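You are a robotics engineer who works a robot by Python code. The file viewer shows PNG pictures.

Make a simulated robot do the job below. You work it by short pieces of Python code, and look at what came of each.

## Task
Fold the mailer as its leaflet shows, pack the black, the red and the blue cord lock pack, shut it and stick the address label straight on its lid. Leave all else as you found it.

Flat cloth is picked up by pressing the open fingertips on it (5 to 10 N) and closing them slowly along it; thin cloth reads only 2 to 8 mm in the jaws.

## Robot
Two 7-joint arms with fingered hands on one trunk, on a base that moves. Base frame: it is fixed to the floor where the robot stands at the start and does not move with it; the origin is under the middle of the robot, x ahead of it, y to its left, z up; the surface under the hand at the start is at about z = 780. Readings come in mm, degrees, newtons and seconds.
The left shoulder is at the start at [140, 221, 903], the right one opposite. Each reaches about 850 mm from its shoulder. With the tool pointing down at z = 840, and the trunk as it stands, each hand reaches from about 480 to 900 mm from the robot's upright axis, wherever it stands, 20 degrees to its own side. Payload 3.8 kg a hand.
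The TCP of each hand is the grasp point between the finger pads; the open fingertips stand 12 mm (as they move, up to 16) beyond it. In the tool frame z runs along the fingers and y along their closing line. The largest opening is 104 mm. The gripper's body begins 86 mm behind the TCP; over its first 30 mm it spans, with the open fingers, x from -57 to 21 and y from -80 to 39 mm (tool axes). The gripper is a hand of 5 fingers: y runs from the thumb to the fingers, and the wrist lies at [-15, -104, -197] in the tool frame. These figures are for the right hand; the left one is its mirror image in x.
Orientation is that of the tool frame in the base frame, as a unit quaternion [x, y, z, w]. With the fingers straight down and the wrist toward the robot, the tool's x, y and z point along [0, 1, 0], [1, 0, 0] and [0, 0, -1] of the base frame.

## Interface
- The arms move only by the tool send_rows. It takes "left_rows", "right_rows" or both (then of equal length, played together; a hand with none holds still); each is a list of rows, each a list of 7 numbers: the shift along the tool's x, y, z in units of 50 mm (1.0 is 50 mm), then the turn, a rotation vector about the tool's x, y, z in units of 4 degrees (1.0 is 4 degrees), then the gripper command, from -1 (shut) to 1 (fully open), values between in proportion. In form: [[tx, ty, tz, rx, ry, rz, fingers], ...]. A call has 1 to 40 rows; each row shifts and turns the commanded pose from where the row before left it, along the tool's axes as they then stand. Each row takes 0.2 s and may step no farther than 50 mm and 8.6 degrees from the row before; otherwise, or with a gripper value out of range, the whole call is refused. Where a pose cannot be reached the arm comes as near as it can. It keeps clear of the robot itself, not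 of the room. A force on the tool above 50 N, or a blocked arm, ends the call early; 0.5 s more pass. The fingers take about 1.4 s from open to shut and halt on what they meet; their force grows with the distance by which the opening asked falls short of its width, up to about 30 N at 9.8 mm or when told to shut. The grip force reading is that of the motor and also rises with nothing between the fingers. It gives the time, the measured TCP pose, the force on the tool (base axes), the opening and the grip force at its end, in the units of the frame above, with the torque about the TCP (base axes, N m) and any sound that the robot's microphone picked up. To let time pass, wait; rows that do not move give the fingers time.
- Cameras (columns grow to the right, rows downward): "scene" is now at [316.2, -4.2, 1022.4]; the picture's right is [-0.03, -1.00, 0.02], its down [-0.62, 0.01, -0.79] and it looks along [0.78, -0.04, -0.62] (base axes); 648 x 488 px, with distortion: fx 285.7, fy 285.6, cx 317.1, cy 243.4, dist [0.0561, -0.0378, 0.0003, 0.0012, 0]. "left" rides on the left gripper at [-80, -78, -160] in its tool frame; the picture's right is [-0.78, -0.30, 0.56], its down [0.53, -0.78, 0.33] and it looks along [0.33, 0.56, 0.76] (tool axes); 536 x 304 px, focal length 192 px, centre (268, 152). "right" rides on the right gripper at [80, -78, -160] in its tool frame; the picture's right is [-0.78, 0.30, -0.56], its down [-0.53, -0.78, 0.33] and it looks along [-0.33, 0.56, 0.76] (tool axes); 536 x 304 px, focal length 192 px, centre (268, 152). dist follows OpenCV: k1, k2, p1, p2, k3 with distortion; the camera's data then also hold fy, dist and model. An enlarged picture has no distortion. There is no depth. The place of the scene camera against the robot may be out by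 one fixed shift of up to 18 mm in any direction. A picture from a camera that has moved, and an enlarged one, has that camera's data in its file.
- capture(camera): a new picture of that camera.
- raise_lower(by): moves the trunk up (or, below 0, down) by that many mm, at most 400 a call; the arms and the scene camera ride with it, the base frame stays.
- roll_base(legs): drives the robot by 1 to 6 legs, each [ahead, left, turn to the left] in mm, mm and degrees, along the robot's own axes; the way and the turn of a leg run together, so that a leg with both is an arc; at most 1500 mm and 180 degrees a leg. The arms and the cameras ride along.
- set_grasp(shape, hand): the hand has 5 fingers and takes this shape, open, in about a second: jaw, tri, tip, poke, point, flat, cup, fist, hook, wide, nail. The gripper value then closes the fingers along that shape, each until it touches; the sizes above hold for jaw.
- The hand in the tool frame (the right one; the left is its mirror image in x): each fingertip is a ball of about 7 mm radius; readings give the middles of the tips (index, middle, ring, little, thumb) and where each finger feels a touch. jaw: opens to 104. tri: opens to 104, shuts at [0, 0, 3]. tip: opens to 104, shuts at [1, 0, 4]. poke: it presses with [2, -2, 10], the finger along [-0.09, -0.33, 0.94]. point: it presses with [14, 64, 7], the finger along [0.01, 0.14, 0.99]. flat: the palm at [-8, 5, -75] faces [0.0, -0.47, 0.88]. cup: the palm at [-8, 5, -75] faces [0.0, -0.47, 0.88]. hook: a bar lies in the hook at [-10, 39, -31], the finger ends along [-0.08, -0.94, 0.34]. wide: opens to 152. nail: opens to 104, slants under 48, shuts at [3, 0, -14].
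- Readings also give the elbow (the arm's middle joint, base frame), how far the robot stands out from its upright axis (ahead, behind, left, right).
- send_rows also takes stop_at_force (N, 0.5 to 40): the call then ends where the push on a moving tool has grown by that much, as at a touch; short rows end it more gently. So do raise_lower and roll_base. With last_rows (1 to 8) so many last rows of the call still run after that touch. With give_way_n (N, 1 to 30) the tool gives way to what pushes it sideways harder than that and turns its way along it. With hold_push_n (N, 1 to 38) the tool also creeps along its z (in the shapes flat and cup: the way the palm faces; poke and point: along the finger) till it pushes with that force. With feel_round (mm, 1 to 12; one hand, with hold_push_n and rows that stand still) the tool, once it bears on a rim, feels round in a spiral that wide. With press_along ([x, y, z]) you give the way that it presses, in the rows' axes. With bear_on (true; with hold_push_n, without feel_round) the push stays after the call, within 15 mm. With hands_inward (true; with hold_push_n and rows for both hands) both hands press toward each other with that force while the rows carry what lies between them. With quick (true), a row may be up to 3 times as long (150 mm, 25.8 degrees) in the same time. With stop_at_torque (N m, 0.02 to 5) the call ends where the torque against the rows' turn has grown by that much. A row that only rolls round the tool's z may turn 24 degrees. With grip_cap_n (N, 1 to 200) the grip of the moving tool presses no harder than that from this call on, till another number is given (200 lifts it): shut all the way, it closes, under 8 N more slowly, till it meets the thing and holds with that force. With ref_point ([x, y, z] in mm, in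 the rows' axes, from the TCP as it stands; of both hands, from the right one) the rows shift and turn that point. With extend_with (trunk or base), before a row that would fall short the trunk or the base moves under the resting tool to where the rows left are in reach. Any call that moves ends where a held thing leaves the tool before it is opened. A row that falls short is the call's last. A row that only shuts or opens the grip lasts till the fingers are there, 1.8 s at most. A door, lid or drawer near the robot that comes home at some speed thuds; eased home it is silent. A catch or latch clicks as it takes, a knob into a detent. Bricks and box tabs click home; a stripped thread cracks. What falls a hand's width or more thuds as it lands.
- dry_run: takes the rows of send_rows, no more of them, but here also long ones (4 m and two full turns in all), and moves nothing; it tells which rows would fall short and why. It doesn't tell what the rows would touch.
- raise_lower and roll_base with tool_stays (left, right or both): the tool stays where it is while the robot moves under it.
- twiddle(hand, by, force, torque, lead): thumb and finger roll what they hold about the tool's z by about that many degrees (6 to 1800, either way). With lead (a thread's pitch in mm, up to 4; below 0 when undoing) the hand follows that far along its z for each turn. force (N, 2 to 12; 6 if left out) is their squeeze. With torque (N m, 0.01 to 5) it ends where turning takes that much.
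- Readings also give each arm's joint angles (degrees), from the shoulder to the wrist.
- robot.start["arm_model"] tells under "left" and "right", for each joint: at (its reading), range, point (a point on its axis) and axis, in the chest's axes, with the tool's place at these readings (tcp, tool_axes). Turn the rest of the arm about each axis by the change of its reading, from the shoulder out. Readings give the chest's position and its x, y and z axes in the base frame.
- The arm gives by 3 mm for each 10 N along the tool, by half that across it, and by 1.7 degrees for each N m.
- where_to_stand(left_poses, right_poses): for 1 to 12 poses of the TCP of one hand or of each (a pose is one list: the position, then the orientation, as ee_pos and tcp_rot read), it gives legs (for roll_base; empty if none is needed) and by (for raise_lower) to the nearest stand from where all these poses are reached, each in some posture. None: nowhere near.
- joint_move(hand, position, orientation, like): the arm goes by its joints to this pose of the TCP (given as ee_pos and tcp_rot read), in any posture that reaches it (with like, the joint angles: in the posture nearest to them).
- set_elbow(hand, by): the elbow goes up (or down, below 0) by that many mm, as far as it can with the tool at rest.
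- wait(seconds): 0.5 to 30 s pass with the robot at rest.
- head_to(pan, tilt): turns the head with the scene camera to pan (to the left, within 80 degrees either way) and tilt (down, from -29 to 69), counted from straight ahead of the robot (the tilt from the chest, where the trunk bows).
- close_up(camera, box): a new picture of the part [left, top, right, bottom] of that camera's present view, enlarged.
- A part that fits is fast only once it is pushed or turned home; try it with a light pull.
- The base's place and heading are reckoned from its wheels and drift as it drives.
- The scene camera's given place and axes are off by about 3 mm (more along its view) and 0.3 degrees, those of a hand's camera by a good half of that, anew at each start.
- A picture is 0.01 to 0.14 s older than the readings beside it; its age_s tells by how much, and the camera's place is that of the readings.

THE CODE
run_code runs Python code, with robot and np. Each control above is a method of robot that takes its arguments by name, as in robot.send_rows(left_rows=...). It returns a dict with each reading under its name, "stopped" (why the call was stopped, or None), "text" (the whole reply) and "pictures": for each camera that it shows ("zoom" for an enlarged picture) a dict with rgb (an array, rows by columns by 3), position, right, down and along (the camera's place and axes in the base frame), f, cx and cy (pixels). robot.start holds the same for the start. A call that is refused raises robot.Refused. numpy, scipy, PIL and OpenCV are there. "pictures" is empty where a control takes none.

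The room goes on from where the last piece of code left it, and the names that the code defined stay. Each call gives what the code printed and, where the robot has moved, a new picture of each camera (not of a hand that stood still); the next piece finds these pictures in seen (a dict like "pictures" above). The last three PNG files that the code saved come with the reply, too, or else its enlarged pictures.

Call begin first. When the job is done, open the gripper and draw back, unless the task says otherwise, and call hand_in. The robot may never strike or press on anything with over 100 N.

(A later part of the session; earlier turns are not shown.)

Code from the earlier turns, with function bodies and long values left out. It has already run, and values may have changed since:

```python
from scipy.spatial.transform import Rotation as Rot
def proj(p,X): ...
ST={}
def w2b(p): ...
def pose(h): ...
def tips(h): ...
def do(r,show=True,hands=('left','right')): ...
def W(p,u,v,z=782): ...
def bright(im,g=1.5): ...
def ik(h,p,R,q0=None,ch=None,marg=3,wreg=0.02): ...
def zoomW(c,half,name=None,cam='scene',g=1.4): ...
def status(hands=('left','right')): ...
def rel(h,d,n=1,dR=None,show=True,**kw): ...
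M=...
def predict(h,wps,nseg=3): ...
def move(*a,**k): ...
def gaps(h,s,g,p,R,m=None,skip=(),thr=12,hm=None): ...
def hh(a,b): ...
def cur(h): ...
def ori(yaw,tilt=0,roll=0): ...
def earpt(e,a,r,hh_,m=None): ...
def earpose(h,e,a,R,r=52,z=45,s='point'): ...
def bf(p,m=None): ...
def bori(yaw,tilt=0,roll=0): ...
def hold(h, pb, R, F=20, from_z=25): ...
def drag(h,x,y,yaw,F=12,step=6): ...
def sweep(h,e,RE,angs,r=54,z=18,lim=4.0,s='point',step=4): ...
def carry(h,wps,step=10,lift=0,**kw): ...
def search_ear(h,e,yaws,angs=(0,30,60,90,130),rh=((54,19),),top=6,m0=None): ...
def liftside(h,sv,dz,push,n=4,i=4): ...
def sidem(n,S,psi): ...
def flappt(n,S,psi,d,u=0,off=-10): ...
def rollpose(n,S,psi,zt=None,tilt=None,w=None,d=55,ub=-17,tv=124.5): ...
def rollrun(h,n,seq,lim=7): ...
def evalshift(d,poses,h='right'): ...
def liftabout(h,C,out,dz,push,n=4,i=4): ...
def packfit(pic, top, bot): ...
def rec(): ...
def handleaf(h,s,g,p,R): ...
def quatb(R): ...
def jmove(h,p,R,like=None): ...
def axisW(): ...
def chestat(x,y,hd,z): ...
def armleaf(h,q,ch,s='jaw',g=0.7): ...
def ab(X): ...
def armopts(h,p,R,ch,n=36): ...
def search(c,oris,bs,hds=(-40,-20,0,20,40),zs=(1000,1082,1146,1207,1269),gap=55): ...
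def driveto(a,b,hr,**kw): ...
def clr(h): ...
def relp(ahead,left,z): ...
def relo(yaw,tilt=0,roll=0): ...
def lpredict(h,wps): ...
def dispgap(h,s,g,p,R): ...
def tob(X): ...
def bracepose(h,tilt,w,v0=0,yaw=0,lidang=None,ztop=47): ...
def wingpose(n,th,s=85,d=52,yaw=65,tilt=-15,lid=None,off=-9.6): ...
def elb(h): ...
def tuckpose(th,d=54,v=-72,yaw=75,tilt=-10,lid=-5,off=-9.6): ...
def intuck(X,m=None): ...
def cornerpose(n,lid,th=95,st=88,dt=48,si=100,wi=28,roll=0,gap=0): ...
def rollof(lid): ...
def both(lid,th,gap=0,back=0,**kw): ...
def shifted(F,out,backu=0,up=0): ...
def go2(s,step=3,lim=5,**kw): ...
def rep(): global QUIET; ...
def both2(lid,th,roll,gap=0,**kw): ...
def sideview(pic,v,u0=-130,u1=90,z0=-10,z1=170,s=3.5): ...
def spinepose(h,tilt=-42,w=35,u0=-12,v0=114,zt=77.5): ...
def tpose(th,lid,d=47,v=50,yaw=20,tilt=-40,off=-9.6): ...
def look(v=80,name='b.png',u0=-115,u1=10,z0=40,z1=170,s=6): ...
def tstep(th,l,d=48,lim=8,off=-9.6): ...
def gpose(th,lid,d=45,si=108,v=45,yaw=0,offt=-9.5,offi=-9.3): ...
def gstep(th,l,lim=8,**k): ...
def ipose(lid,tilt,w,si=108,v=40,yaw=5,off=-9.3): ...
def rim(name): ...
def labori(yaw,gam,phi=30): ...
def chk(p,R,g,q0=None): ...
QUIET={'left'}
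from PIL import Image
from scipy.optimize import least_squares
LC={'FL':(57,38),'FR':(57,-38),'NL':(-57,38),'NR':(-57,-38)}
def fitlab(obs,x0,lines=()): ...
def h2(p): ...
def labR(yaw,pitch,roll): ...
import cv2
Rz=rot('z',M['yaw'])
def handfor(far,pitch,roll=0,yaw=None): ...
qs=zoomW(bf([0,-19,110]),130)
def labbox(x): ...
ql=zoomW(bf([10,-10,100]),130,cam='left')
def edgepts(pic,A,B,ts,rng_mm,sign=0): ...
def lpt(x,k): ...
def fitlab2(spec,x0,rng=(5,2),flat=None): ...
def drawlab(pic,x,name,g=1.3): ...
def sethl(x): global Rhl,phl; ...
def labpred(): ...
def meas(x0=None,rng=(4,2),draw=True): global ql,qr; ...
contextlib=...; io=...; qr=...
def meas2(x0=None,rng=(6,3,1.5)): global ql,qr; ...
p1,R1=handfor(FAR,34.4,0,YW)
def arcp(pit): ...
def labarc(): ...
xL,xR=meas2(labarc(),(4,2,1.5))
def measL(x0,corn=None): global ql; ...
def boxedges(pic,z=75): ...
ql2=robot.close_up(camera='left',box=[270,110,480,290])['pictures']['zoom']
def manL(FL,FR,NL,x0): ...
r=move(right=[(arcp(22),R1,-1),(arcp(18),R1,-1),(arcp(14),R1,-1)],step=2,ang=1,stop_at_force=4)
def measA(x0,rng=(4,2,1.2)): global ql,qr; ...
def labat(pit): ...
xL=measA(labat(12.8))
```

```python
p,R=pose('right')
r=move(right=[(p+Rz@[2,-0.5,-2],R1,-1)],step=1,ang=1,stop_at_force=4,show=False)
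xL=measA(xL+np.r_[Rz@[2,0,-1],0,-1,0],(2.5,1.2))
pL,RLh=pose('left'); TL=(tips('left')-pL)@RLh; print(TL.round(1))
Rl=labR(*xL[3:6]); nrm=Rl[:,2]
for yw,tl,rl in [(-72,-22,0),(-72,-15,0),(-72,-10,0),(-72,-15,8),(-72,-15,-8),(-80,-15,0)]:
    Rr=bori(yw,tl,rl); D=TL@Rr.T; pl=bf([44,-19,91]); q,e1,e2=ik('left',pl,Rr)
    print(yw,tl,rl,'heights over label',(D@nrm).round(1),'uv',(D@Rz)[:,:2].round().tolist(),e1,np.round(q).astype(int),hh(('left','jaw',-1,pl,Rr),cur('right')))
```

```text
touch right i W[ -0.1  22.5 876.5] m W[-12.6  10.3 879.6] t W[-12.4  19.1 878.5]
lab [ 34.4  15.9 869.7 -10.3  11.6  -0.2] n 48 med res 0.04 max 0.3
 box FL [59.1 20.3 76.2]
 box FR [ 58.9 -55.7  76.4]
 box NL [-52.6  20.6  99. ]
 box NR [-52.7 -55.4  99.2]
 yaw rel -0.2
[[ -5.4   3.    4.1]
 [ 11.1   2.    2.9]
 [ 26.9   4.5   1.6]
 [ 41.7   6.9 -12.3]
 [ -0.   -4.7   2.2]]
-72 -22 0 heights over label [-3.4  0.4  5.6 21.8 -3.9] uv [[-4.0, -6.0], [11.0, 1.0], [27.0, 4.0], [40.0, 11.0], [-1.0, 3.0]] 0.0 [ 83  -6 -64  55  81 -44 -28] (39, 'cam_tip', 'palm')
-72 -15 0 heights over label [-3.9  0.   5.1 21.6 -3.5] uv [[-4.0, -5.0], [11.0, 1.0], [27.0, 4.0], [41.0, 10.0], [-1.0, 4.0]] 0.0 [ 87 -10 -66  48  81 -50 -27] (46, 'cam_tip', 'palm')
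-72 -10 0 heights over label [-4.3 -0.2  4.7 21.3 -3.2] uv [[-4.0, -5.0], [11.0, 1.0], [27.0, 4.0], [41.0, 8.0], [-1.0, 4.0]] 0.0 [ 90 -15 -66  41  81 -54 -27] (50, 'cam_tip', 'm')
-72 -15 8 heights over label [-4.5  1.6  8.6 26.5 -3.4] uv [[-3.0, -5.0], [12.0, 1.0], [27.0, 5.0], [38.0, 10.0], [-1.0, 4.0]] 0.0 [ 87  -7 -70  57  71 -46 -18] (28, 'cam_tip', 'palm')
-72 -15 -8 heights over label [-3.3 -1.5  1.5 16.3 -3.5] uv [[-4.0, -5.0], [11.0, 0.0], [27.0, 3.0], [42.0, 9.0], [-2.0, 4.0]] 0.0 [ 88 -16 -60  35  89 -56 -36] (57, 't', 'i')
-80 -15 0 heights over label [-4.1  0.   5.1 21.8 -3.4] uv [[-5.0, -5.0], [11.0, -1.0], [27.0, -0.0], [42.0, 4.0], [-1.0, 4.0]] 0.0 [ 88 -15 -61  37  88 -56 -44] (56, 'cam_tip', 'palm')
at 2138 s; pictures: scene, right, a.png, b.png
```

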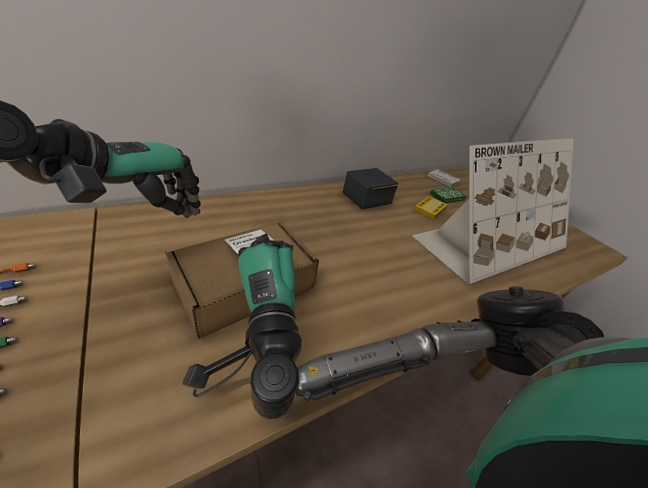

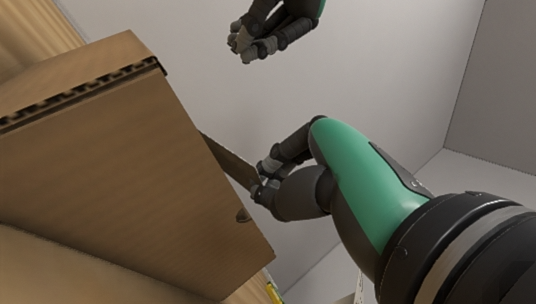

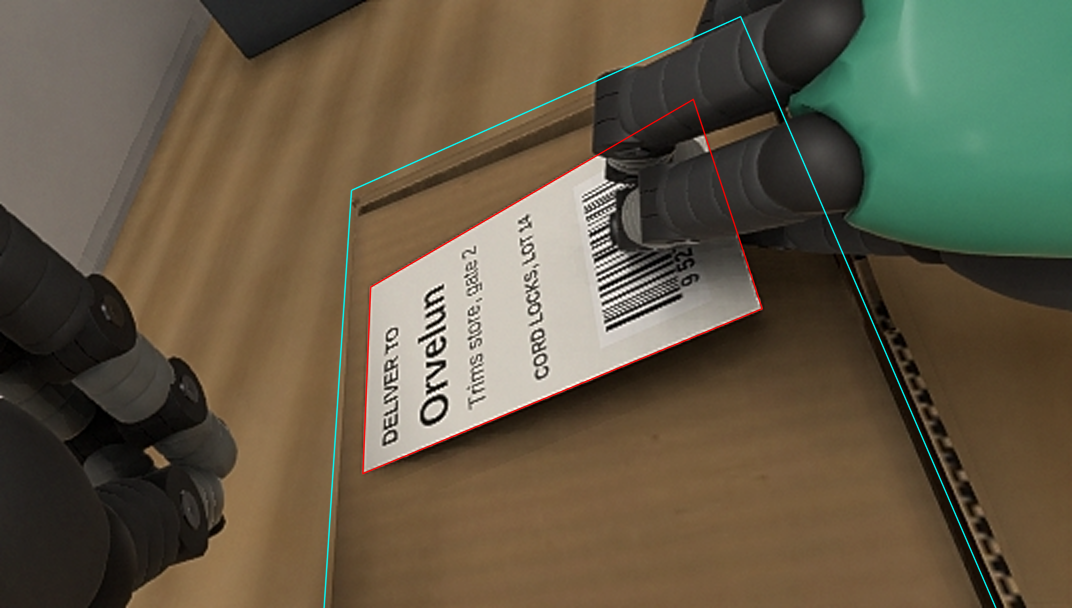

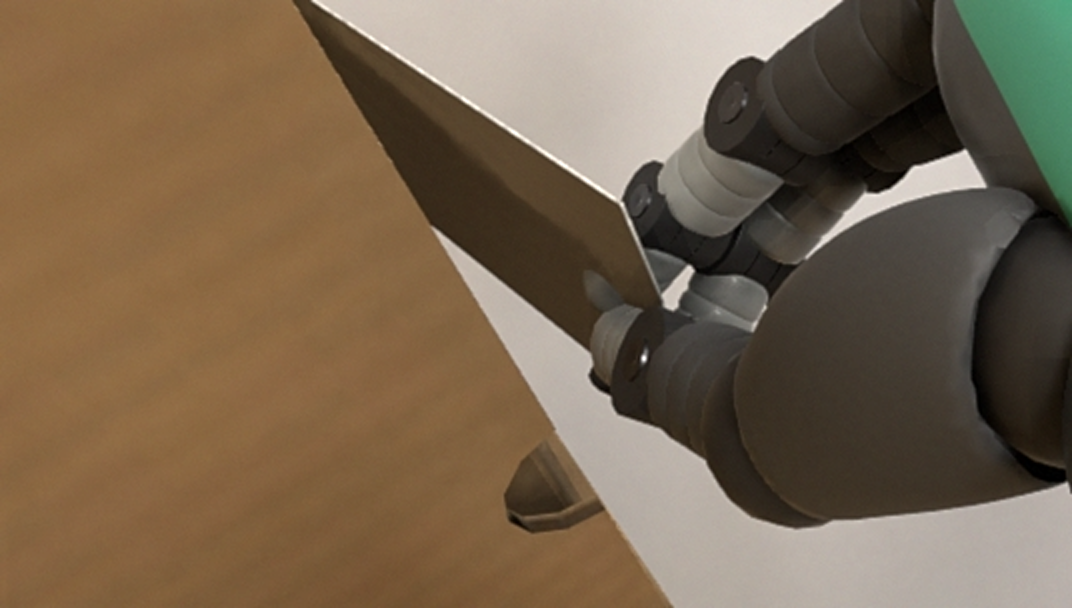

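```python
RP=bori(-72,-15,0)
wp=[(bf([47,30,125]),RP,-1),(bf([47,-18,110]),RP,-1),(bf([47,-18,98]),RP,-1)]
for w in wp: print(hh(('left','jaw',-1,w[0],w[1]),cur('right')))
r=move(left=wp,step=8,ang=2)
print(tob(pose('left')[0]),[tob(t).round(1) for t in tips('left')])
QUIET.clear()
r=rel('left',[0,0,-12],12,stop_at_force=1.5)
print(r['stopped'],tob(pose('left')[0]))
xL=measA(xL,(2.5,1.2))
```

```text
(70, 'i_tip', 'i')
(58, 't', 'i')
(53, 'cam_tip', 'm')
  touch right i W[ -0.1  22.2 876.7] m W[-13.5  10.4 880. ] t W[-12.4  17.9 877.8]
  left jaw p [ 78.4  10.7 879.3] F [ 0.4 -0.1 -0.2] w 0.0 gf 8.1 idx [ 73.6   6.  876.1] th [ 77.9  14.6 876. ] 
[ 47.5 -15.   97.3] [array([ 43.6, -20.5,  94.1]), array([ 58.9, -14.1,  95. ]), array([ 74.5, -11.2,  96.9]), array([ 88.2,  -5.4, 110.9]), array([ 46.3, -11.3,  94. ])]
STOPPED: stopped in row 6 (left hand): the force on the tool changed by as much as was asked; the commanded pose now lies on the row's line, as far along as the tool got
  touch right i W[ -1.9  21.7 878.1] m W[-13.2  10.6 879.9] t W[-14.5  17.6 878.5]
  left jaw p [ 78.5  10.8 875.3] F [ 0.  -0.1  0.9] w 0.0 gf 8.0 idx [ 73.2   5.2 872.8] th [ 77.9  14.7 872. ] 
stopped in row 6 (left hand): the force on the tool changed by as much as was asked; the commanded pose now lies on the row's line, as far along as the tool got [ 47.5 -14.9  93.3]
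lab [ 32.6  16.7 875.2 -10.9  13.9   0.8] n 26 med res 0.05 max 0.3
 box FL [57.3 20.1 80.1]
 box FR [ 56.  -55.9  79. ]
 box NL [-53.3  21.6 107.4]
 box NR [-54.7 -54.3 106.4]
 yaw rel -0.8
at 2145 s; pictures: scene, left, a.png, b.png
```

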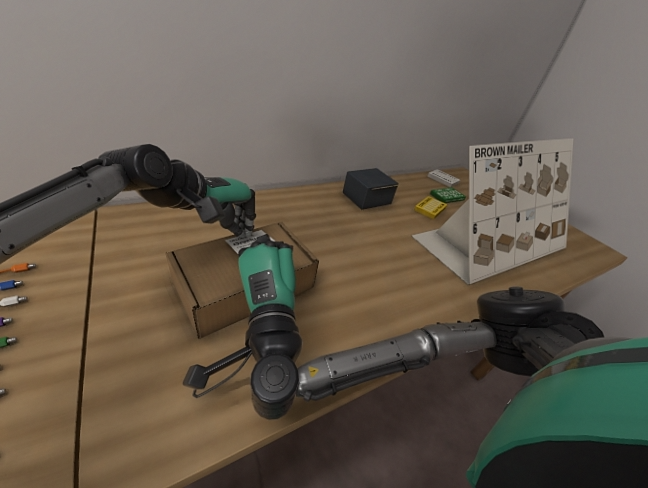

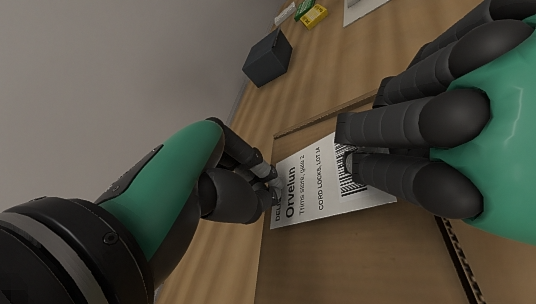

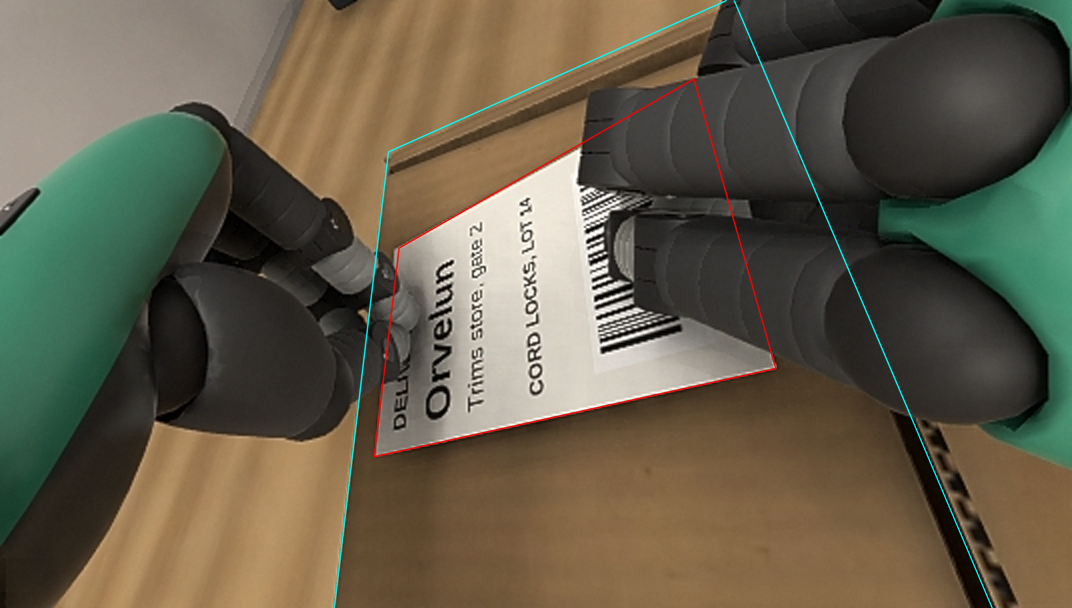

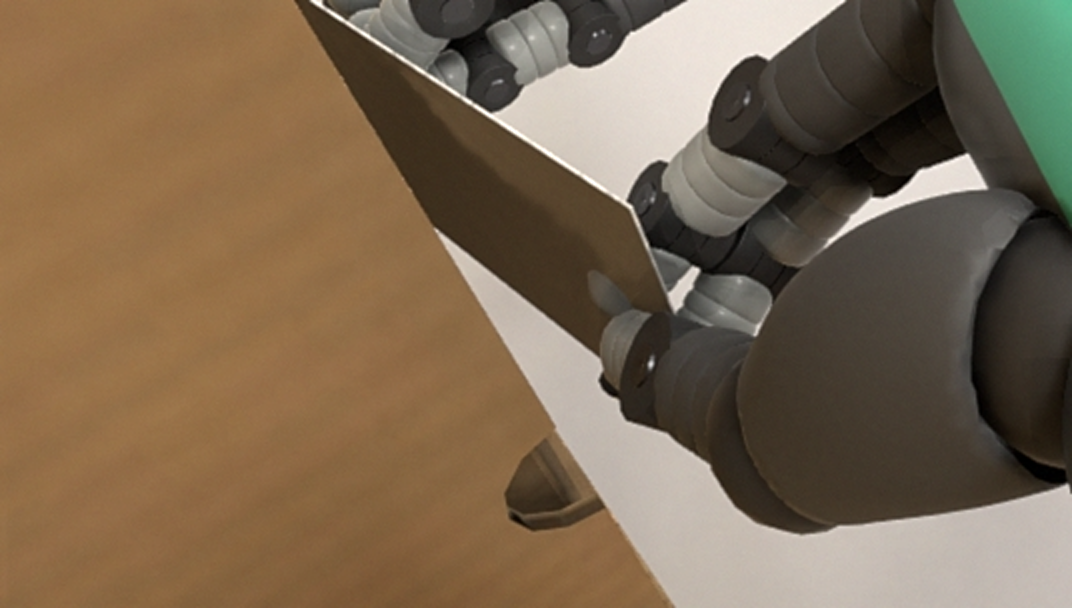

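```python
r=rel('left',[0,0,0],8,hold_push_n=2.5,press=[0,0,-1],bear_on=True)
print(r['text'][:1500]); print(tob(pose('left')[0]))
def look():
    global ql,qr
    ql=zoomW(bf([0,-15,85]),150,cam='left'); Image.fromarray(cv2.resize(bright(ql['rgb'],1.3),None,fx=2,fy=2,interpolation=cv2.INTER_CUBIC)).save('a.png')
    qr=zoomW(bf([-30,-15,85]),110,cam='right'); Image.fromarray(cv2.resize(bright(qr['rgb'],1.5),None,fx=2,fy=2,interpolation=cv2.INTER_CUBIC)).save('b.png')
look()
```

```text
touch right i W[ -2.6  20.8 878. ] m W[-12.8  10.8 879.8] t W[-13.7  18.  879.6]
  left jaw p [ 78.2  11.1 875. ] F [ 0.2 -0.4  2.3] w 0.0 gf 7.6 idx [ 73.    5.5 872.5] th [ 77.4  14.3 871.4] 
t: 2146.4
left_ee_pos: [574.7, 473.0, 875.0]
left_tcp_rot: [0.932, 0.339, 0.044, 0.123]
left_contact_force: [0.4, -0.2, 2.3]
left_mean force: [0.11, 0.48, 2.03]
left_still pressing with: 2.5
left_torque: [0.01, -0.06, 0.01]
left_grip_width: 0.0
left_gripper_force: 7.6
left_shape: jaw
left_fingertips: [[-6.0, 4.0, 3.7], [11.1, 2.0, 2.9], [26.9, 4.5, 1.6], [41.7, 6.9, -12.3], [-0.4, -4.1, 2.6]]
left_joint angles: [95.5, -8.2, -82.4, 47.3, 100.1, -42.7, -28.0]
left_elbow: [195.7, 743.6, 1038.5]
right_ee_pos: [493.8, 432.5, 882.7]
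right_tcp_rot: [0.561, 0.629, 0.182, 0.506]
right_contact_force: [-1.0, -1.4, 1.2]
right_mean force: [-0.11, -0.22, 1.1]
right_torque: [0.12, -0.08, -0.03]
right_grip_width: 0.0
right_gripper_force: 15.4
right_shape: tri
right_fingertips: [[7.2, 3.7, 4.0], [-9.2, 1.4, 2.6], [-24.9, -4.9, -64.8], [-37.0, -5.5, -70.8], [0.0, -6.1, 1.7]]
right_touch: [[8.3, 1.8, 6.1], [-5.3, -2.7, 7.2], -, -, [-0.9, -3.6, 1.5]]
right_joint angles: [47.3, 56.4, -71.1, 131.7, -49.0, -99.9, 65.4]
right_elbow: [276.8, 127.2, 925.7]
left joints allow a turn about the tool's z of: [10.0, -80.0]
trunk travel left (down, up): [-158.0, 298.0]
robot x, y, heading: [-74.1, 463.8, 23.5]
stands out: [661.0, 384.0, 358.0, 514.0]
chest position: [-42.0, 479.1, 1082.6]
chest axes: [[0.8933, 0.3862, -0.2301], [-0.3969, 0.9179, -0.0001], [0.2112, 0.0914, 0.9732]]
head pan, tilt: [-38.1, 28.0]
[ 47.2 -14.6  93. ]
at 2146 s; pictures: scene, a.png, b.png
```

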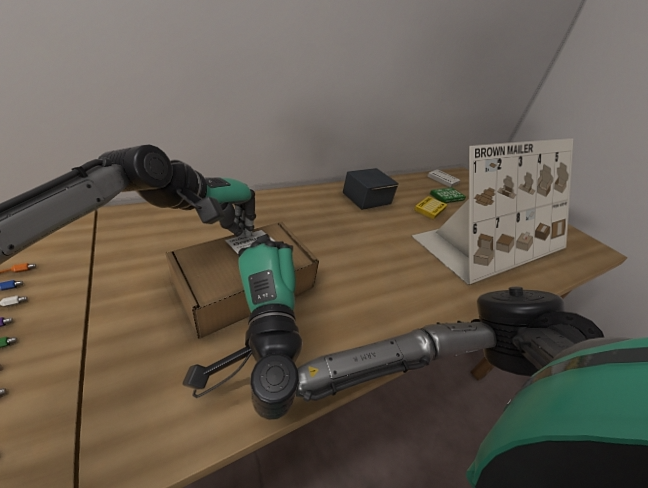

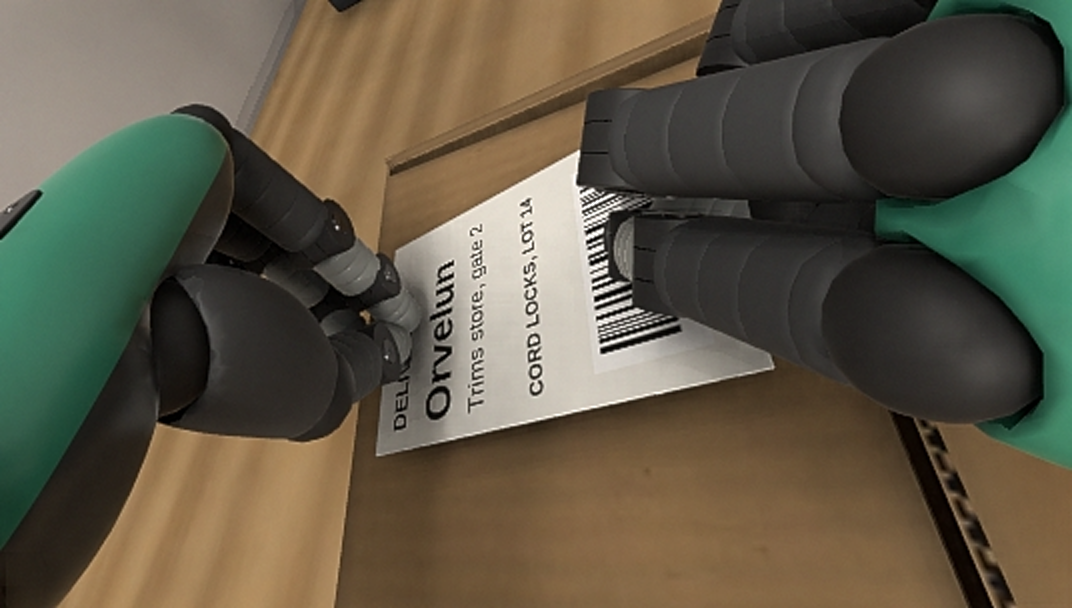

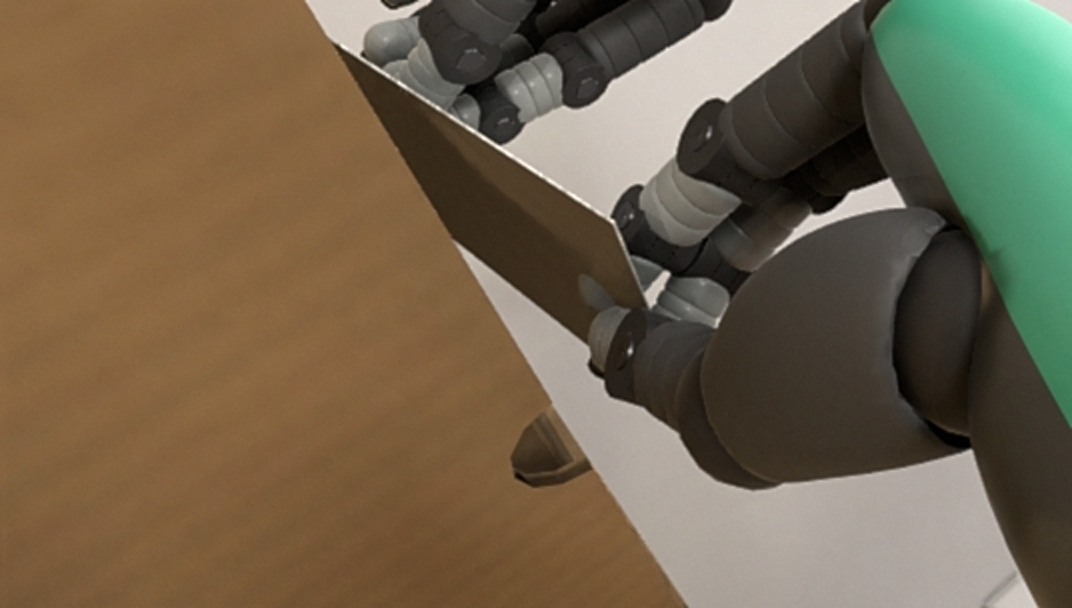

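```python
p,R=pose('right')
print(gaps('right','tri',-0.82,p,R,thr=15))
r=move(right=[(p+[0,0,1],R,-0.82),(p+[0,0,1.5],R,-0.82)],step=1)
r=do(robot.wait(seconds=1.0))
print(tob(pose('left')[0]),tob(pose('right')[0]),ST.get('left_still pressing with'),'still pressing' in r['text'])
look()
```

```text
{'t/F': 4.8, 't_tip/F': 13.8, 't/lid': 5.2, 't_tip/lid': 6.1, 't/tuck': 6.4, 't_tip/tuck': 11.9}
  touch right t W[-17.5  16.  877.7]
  right tri p [-12.3  17.8 884.5] F [-0.8  0.5 -0.5] w 8.5 gf 0.1 idx [  0.6  20.6 887.1] th [-18.4  15.1 872.7] clr 212
  touch right t W[-17.4  16.  879.3]
  left jaw p [ 78.3  11.  874.9] F [-0.2  0.7  3.2] w 0.0 gf 8.0 idx [ 73.    5.4 872.4] th [ 77.4  14.2 871.3] 
  right tri p [-12.3  17.8 884.4] F [ 0.1 -0.3  0. ] w 9.4 gf 0.0 idx [  0.6  20.6 887. ] th [-18.2  17.3 873.4] clr 212
[ 47.3 -14.7  92.9] [-43.  -23.9 102.4] 2.5 True
at 2149 s; pictures: scene, right, a.png, b.png
```

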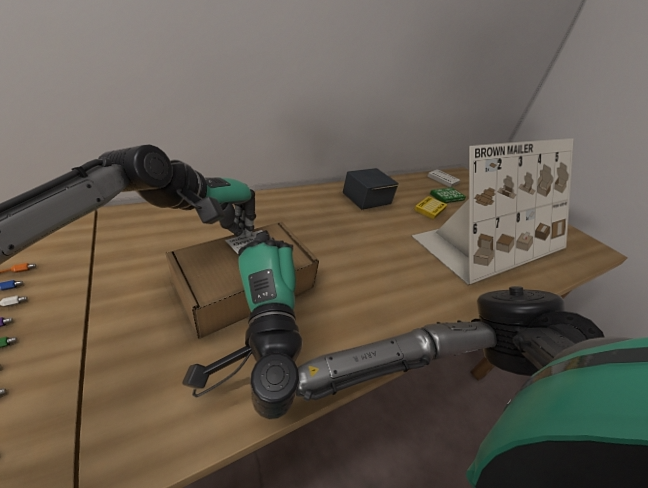

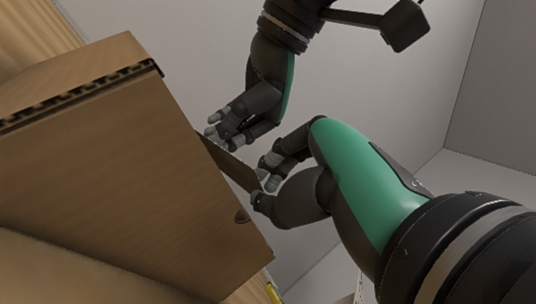

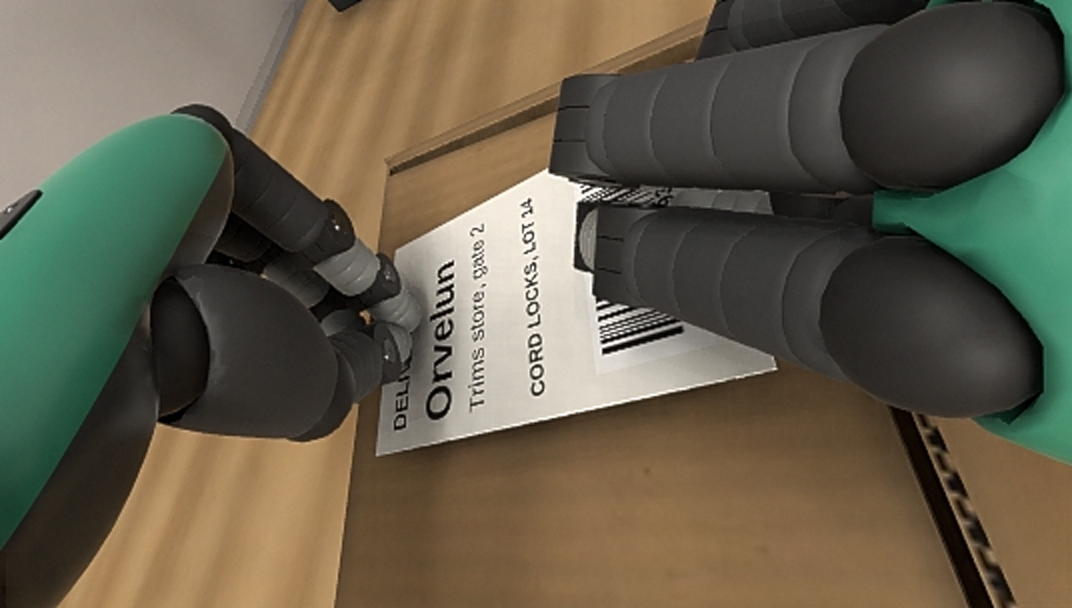

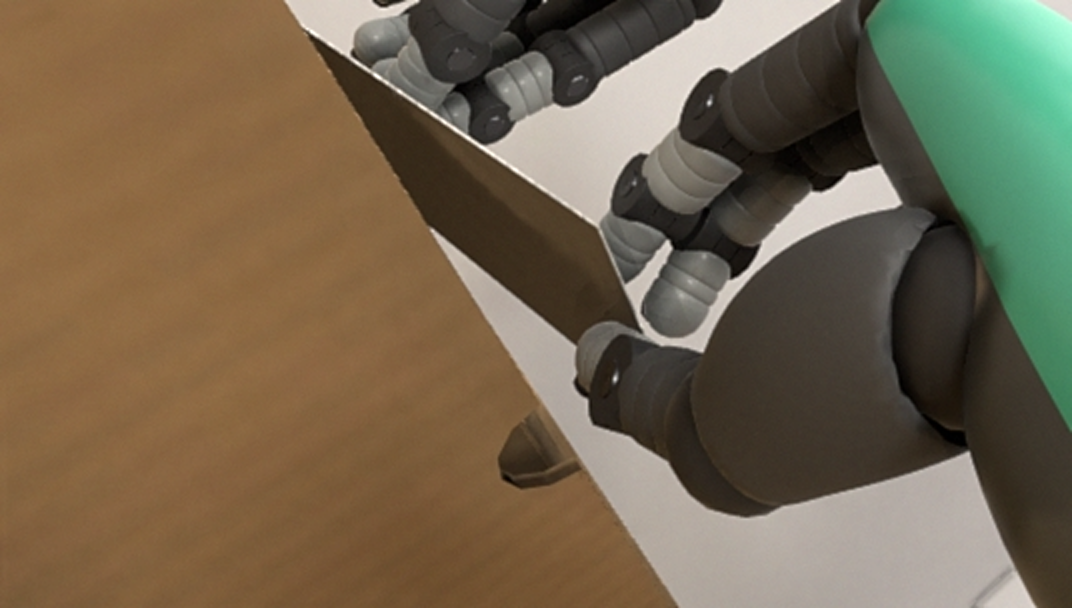

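```python
p,R=pose('right')
r=move(right=[(p+Rz@[-8,0,-1.5],R,-0.82),(p+Rz@[-18,0,-2],R,-0.82)],step=1,stop_at_force=4)
print(r['stopped'])
r=do(robot.wait(seconds=1.0))
print(tob(pose('left')[0]),tob(pose('right')[0]),'still pressing' in r['text'])
look()
```

```text
right tri p [-29.8  21.8 881.6] F [-0.1  0.3  0.6] w 8.4 gf 0.0 idx [-15.4  25.  884.8] th [-35.1  19.6 871.1] clr 213
None
  left jaw p [ 78.3  10.3 870.1] F [1.1 0.5 2.8] w 0.0 gf 8.0 idx [ 73.    4.7 867.6] th [ 77.4  13.5 866.5] 
  right tri p [-29.8  22.  881.5] F [-0.   0.1  0.1] w 8.3 gf 0.1 idx [-15.4  25.1 884.7] th [-35.1  19.7 871. ] clr 214
[ 47.4 -15.4  88.1] [-61.1 -22.9  99.5] True
at 2155 s; pictures: scene, right, left, a.png, b.png
```

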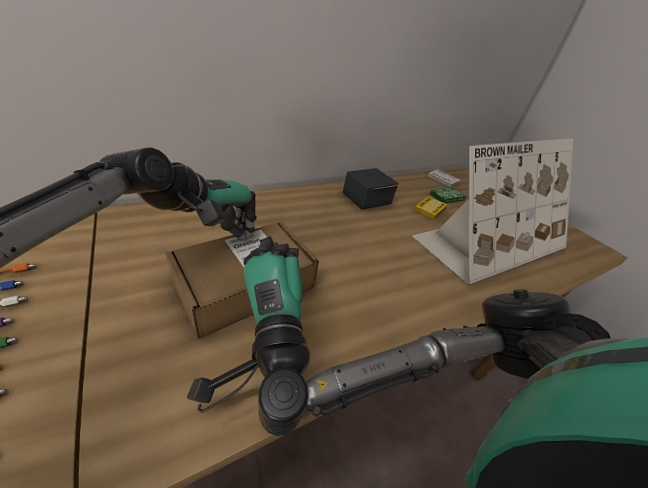

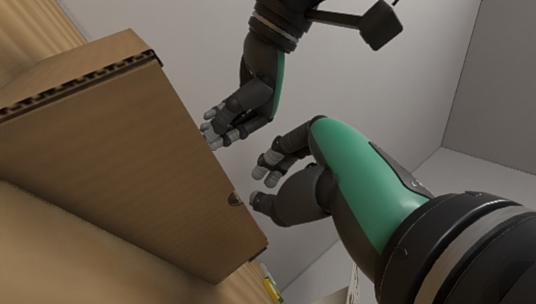

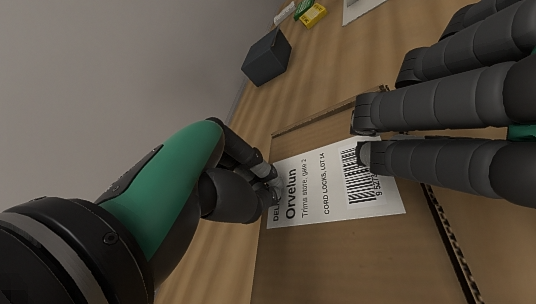

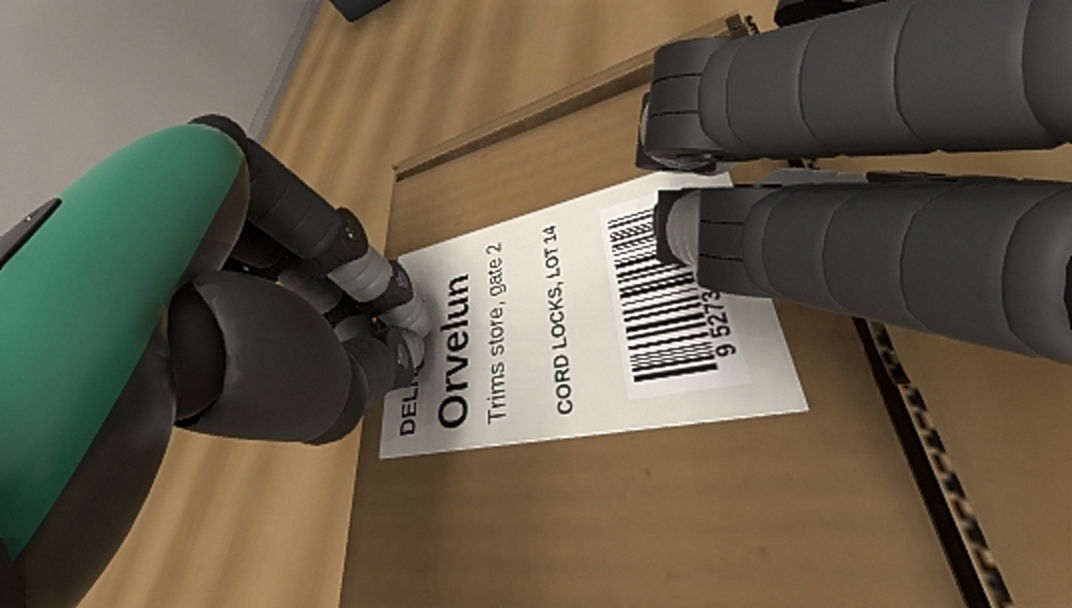

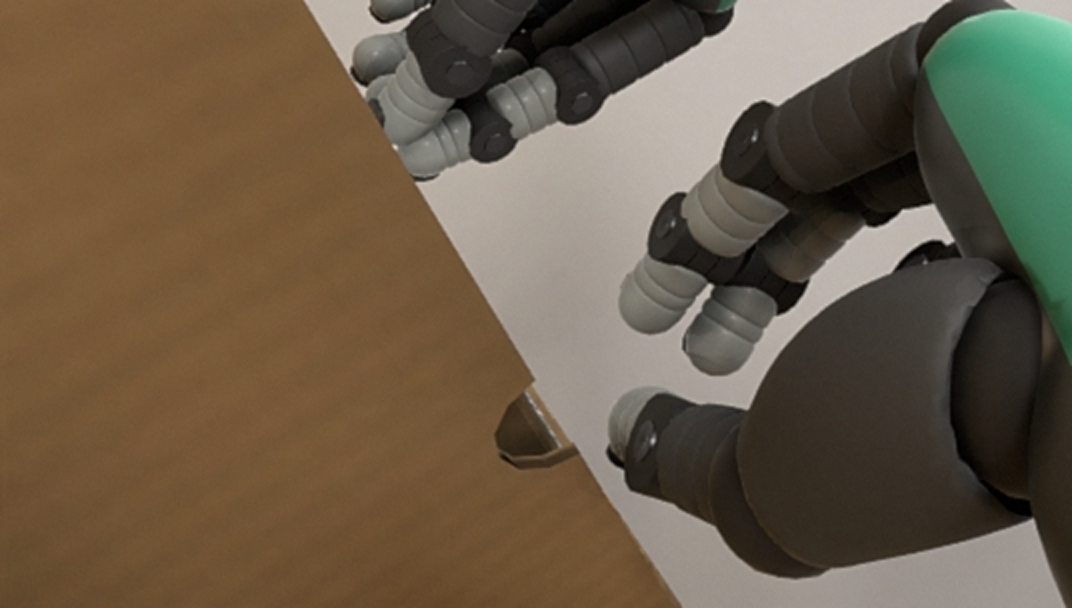

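```python
p,R=pose('right')
wp=[(p+Rz@[-20,-10,8],R,-0.82),(p+Rz@[-40,-70,25],R,-0.82),(p+Rz@[-45,-150,45],R,-0.82)]
for w in wp: print(hh(cur('left'),('right','tri',-0.82,w[0],w[1])),gaps('right','tri',-0.82,w[0],w[1],thr=20))
print(predict('right',wp))
r=move(right=wp,step=8,stop_at_force=5); print(r['stopped'],clr('right'))
qs=zoomW(bf([0,0,75]),150)
def topview(pic,name,z=857.5,s=4):
    us=np.arange(100,-100,-1/s); vs=np.arange(135,-135,-1/s); U,V=np.meshgrid(us,vs,indexing='ij')
    X=np.array([M['x'],M['y'],0])+np.stack([U,V,0*U],-1).reshape(-1,3)@Rz.T; X[:,2]=z
    o=w2b(np.zeros(3)); A=np.stack([w2b(e)-o for e in np.eye(3)],1)
    P=proj(pic,X@A.T+o).astype(np.float32).reshape(*U.shape,2)
    im=cv2.remap(bright(pic['rgb'],1.3),P[...,0],P[...,1],cv2.INTER_CUBIC); Image.fromarray(im).save(name); return im
topview(qs,'a.png'); Image.fromarray(cv2.resize(bright(qs['rgb'],1.3),None,fx=2,fy=2,interpolation=cv2.INTER_CUBIC)).save('b.png')
xS=fitlab2([(qs,'FL','NL',.2,.95),(qs,'FR','NR',.3,.95),(qs,'NL','NR',.05,.95),(qs,'FL','FR',.02,.15)],np.r_[bf([1,-19,75]),M['yaw'],-1,0],(4,2,1.2))
```

```text
(59, 'cam_tip', 'i') {'t_tip/F': 18.2}
(100, 'cam_tip', 'i') {}
(160, 'cam_tip', 'cam_tip') {}
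(217, 17.1, array([ 15.7,  97. , -46.5, 141. , -46. , -94.3,  95.9]))
  >> right hand out of reach, approached as far as the arm can: row 10 (row 10: joint 4 at its end (1 is at the shoulder); short by 8.0 mm and 0.0 degrees)
  right tri p [-69.3 -20.5 898.9] F [-0.5  0.5 -0.2] w 8.3 gf 0.0 idx [-54.9 -17.3 902.1] th [-74.6 -22.7 888.4] clr 235
Traceback (most recent call last):
  File "code292", line 5, in <module>
    r=move(right=wp,step=8,stop_at_force=5); print(r['stopped'],clr('right'))
  File "code46", line 4, in move
    if not k.get('dry') and 'out of reach' in r['text']: raise Exception('fell short')
                                                         ^^^^^^^^^^^^^^^^^^^^^^^^^^^^^
Exception: fell short
at 2158 s; pictures: scene, right
```

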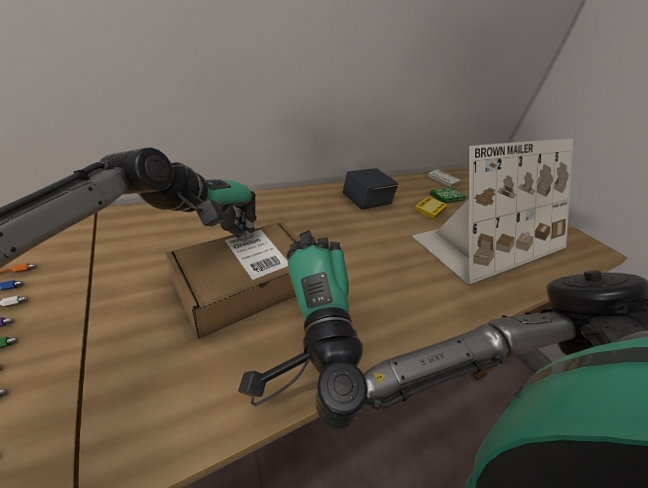

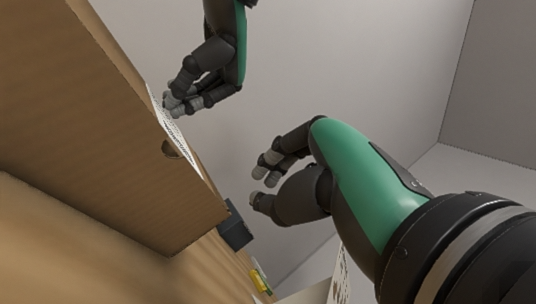

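```python
qs=zoomW(bf([0,0,75]),150)
def topview(pic,name,z=857.5,s=4):
    us=np.arange(100,-100,-1/s); vs=np.arange(135,-135,-1/s); U,V=np.meshgrid(us,vs,indexing='ij')
    X=np.array([M['x'],M['y'],0])+np.stack([U,V,0*U],-1).reshape(-1,3)@Rz.T; X[:,2]=z
    o=w2b(np.zeros(3)); A=np.stack([w2b(e)-o for e in np.eye(3)],1)
    P=proj(pic,X@A.T+o).astype(np.float32).reshape(*U.shape,2)
    im=cv2.remap(bright(pic['rgb'],1.3),P[...,0],P[...,1],cv2.INTER_CUBIC); Image.fromarray(im).save(name); return im
topview(qs,'a.png'); Image.fromarray(cv2.resize(bright(qs['rgb'],1.3),None,fx=2,fy=2,interpolation=cv2.INTER_CUBIC)).save('b.png')
xS=fitlab2([(qs,'FL','NL',.2,.95),(qs,'FR','NR',.3,.95),(qs,'NL','NR',.05,.95),(qs,'FL','FR',.02,.15)],np.r_[bf([1,-19,75]),M['yaw'],-1,0],(4,2,1.2))
status()
```

```text
Traceback (most recent call last):
  File "code293", line 9, in <module>
    xS=fitlab2([(qs,'FL','NL',.2,.95),(qs,'FR','NR',.3,.95),(qs,'NL','NR',.05,.95),(qs,'FL','FR',.02,.15)],np.r_[bf([1,-19,75]),M['yaw'],-1,0],(4,2,1.2))
  File "code278", line 19, in fitlab2
    for px in edgepts(pic,lpt(x,k1),lpt(x,k2),np.linspace(t0,t1,12),r_): L.append((pic,k1,k2,px))
              ~~~~~~~^^^^^^^^^^^^^^^^^^^^^^^^^^^^^^^^^^^^^^^^^^^^^^^^^^
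  File "code278", line 8, in edgepts
    if P.min()<2 or P[:,0].max()>Wd-3 or P[:,1].max()>H-3: continue
       ~~~~~^^
ValueError: zero-size array to reduction operation minimum which has no identity
at 2158 s; pictures: a.png, b.png
```

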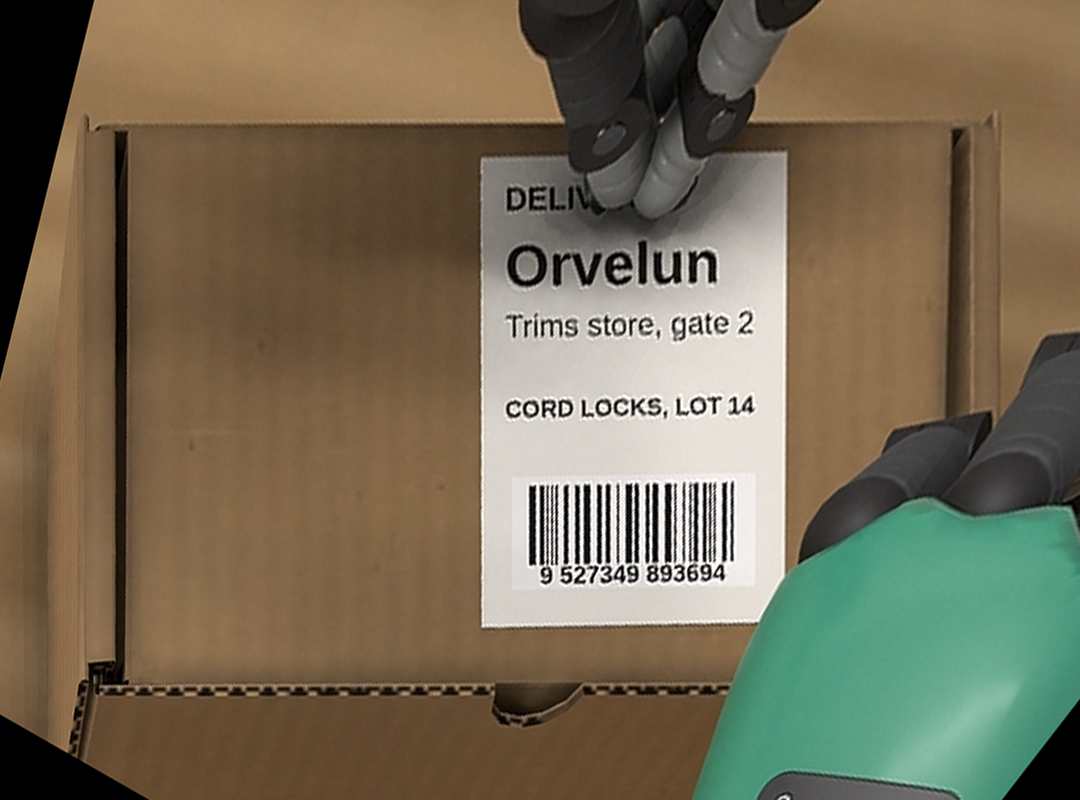

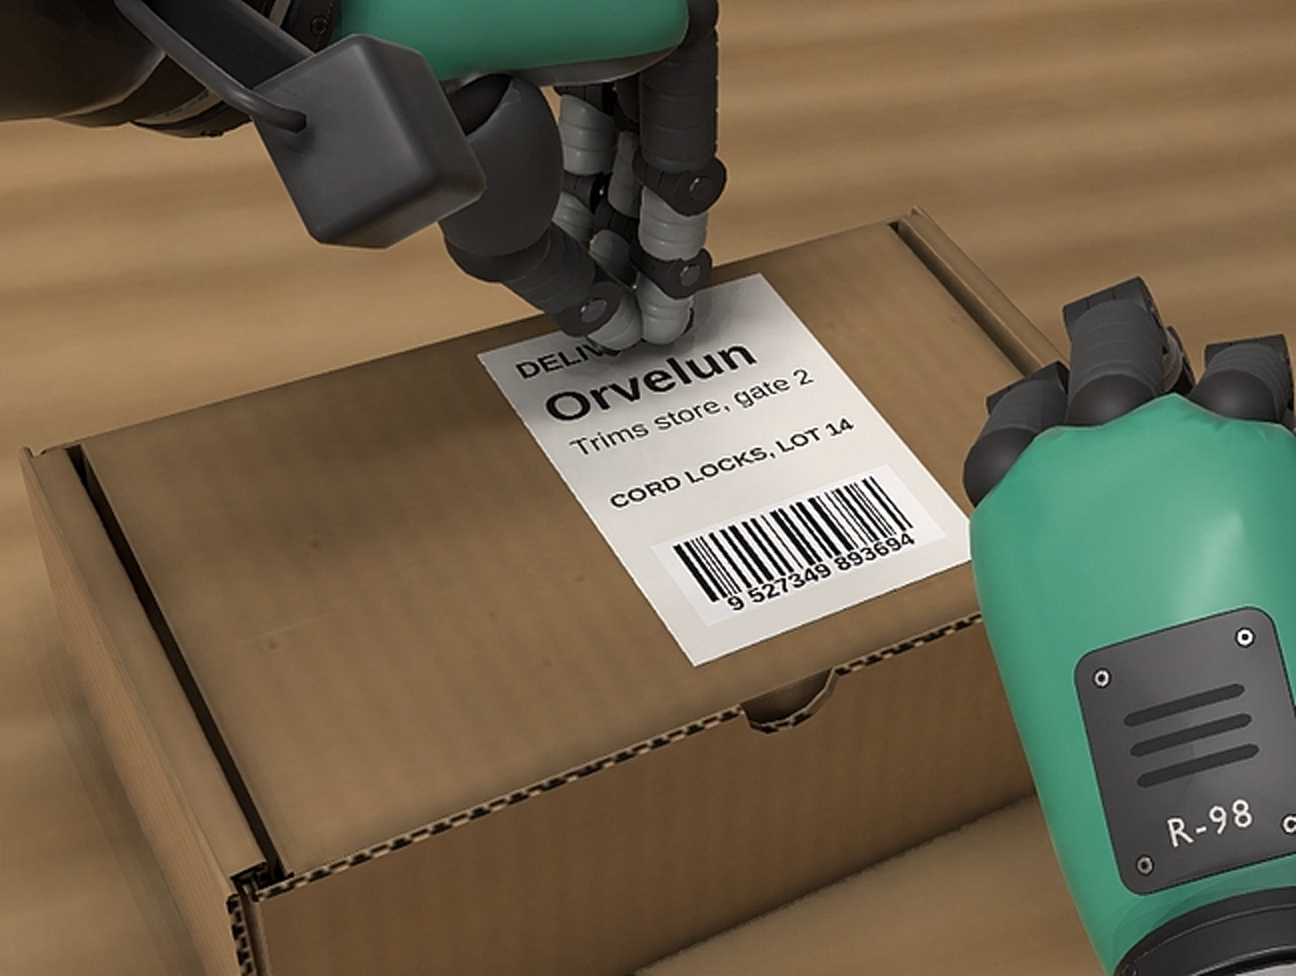

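```python
r=rel('left',[0,0,0],10,hold_push_n=9,press=[0,0,-1],bear_on=True); print(tob(pose('left')[0]),ST['left_mean force'],'heard' in r['text'])
r=rel('left',[0,0,0],6,hold_push_n=3,press=[0,0,-1],bear_on=True); print(tob(pose('left')[0]),ST['left_mean force'])
p,R=pose('right'); print(tob(p),ST['right_joint angles'])
Rv=bori(15,-25,0); pv=bf([-30,-200,190])
wp=[(p+Rz@[25,-70,45],R@Rot.from_rotvec(Rot.from_matrix(R.T@Rv).as_rotvec()*0.35).as_matrix(),-0.82),(pv,Rv,-0.82)]
print(predict('right',wp[:1]),predict('right',wp))
for w in wp: print(hh(cur('left'),('right','tri',-0.82,w[0],w[1])),gaps('right','tri',-0.82,w[0],w[1],thr=30))
r=move(right=wp,step=10,ang=4,dry=True)
```

```text
touch left t W[ 75.2  12.3 861.5]
  left jaw p [ 77.9  11.6 869.4] F [-0.7  1.5  9.1] w 0.0 gf 8.5 idx [ 72.6   6.  866.9] th [ 77.7  14.  867.1] 
[ 46.8 -14.2  87.4] [-0.9, 1.15, 7.81] False
  left jaw p [ 78.2  11.3 869.8] F [-0.5  0.4  3.6] w 0.0 gf 7.7 idx [ 72.9   5.7 867.3] th [ 78.   15.2 866.8] 
[ 47.2 -14.5  87.8] [-0.73, 0.56, 4.3]
[-92.9 -72.1 117.7] [41.4, 72.5, -69.4, 143.9, -48.6, -100.9, 71.5]
(249, 31.8, array([ 32.1, 114.5, -44. , 141. , -20.2, -53.9, 106.7])) (151, 31.8, array([ 36.6, 124.1, -38.9, 115. ,  -7.8,  12.2, 118.1]))
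(125, 'cam_tip', 'cam_tip') {}
(162, 'i', 'i_tip') {}
right hand would fall short: row 1, 2, 3, 4, 5, 6, 7, 8, 9, 10, 11, 12, 13, 14, 15, 16, 17, 18, 19 (row 1: joint 4 at its end (1 is at the shoulder); short by 9.0 mm and 2.0 degrees; another posture of the arm reaches the last pose; with extend_with the robot looks for a place from which the rows are in reach)
right fingertips at the last pose, as now bent (base frame): [[576.0, 287.0, 973.0], [586.0, 273.0, 974.0], [563.0, 235.0, 1020.0], [567.0, 224.0, 1025.0], [564.0, 267.0, 965.0]]
at 2161 s; pictures: scene
```

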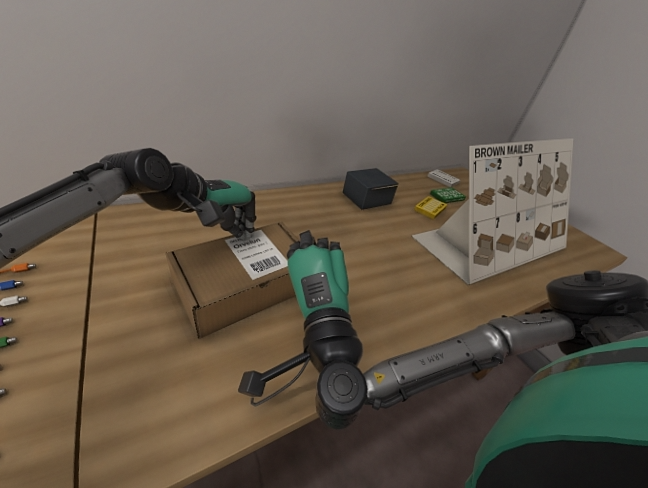

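```python
p,R=pose('right')
Rv=bori(10,-35,0); 
def Rmix(s): return R@Rot.from_rotvec(Rot.from_matrix(R.T@Rv).as_rotvec()*s).as_matrix()
wp=[(bf([-60,-100,135]),R,-0.82),(bf([0,-190,165]),R,-0.82),(bf([50,-230,180]),Rmix(0.5),-0.82),(bf([60,-230,190]),Rv,-0.82)]
for i,w in enumerate(wp): print(predict('right',wp[:i+1]),hh(cur('left'),('right','tri',-0.82,w[0],w[1])),gaps('right','tri',-0.82,w[0],w[1],thr=30),ab(w[0]))
r=move(right=wp,step=10,ang=4,dry=True)
```

```text
(242, 0.1, array([ 44.8,  77.1, -64.9, 141. , -40.4, -94.4,  74.2])) (86, 'cam_tip', 'palm') {} (-24, -65, 917)
(242, 0.1, array([ 49.7,  88.2, -59.2, 130.4, -29.3, -76. ,  82.9])) (96, 'cam_tip', 'cam_tip') {} (48, -145, 947)
(179, 0.1, array([ 54.3,  98.4, -52.3, 117.1,  -6. , -32.8,  87.1])) (138, 'cam_tip', 'cam_tip') {} (103, -178, 962)
(110, 0.1, array([ 17.4, 110.6, -19.9, 100.3,  17.4,   5.3,  89.2])) (180, 'm', 'i_tip') {} (113, -177, 972)
every row is in reach
right fingertips at the last pose, as now bent (base frame): [[671.0, 293.0, 975.0], [679.0, 278.0, 976.0], [647.0, 238.0, 1014.0], [649.0, 227.0, 1018.0], [659.0, 275.0, 962.0]]
at 2161 s; pictures: scene
```

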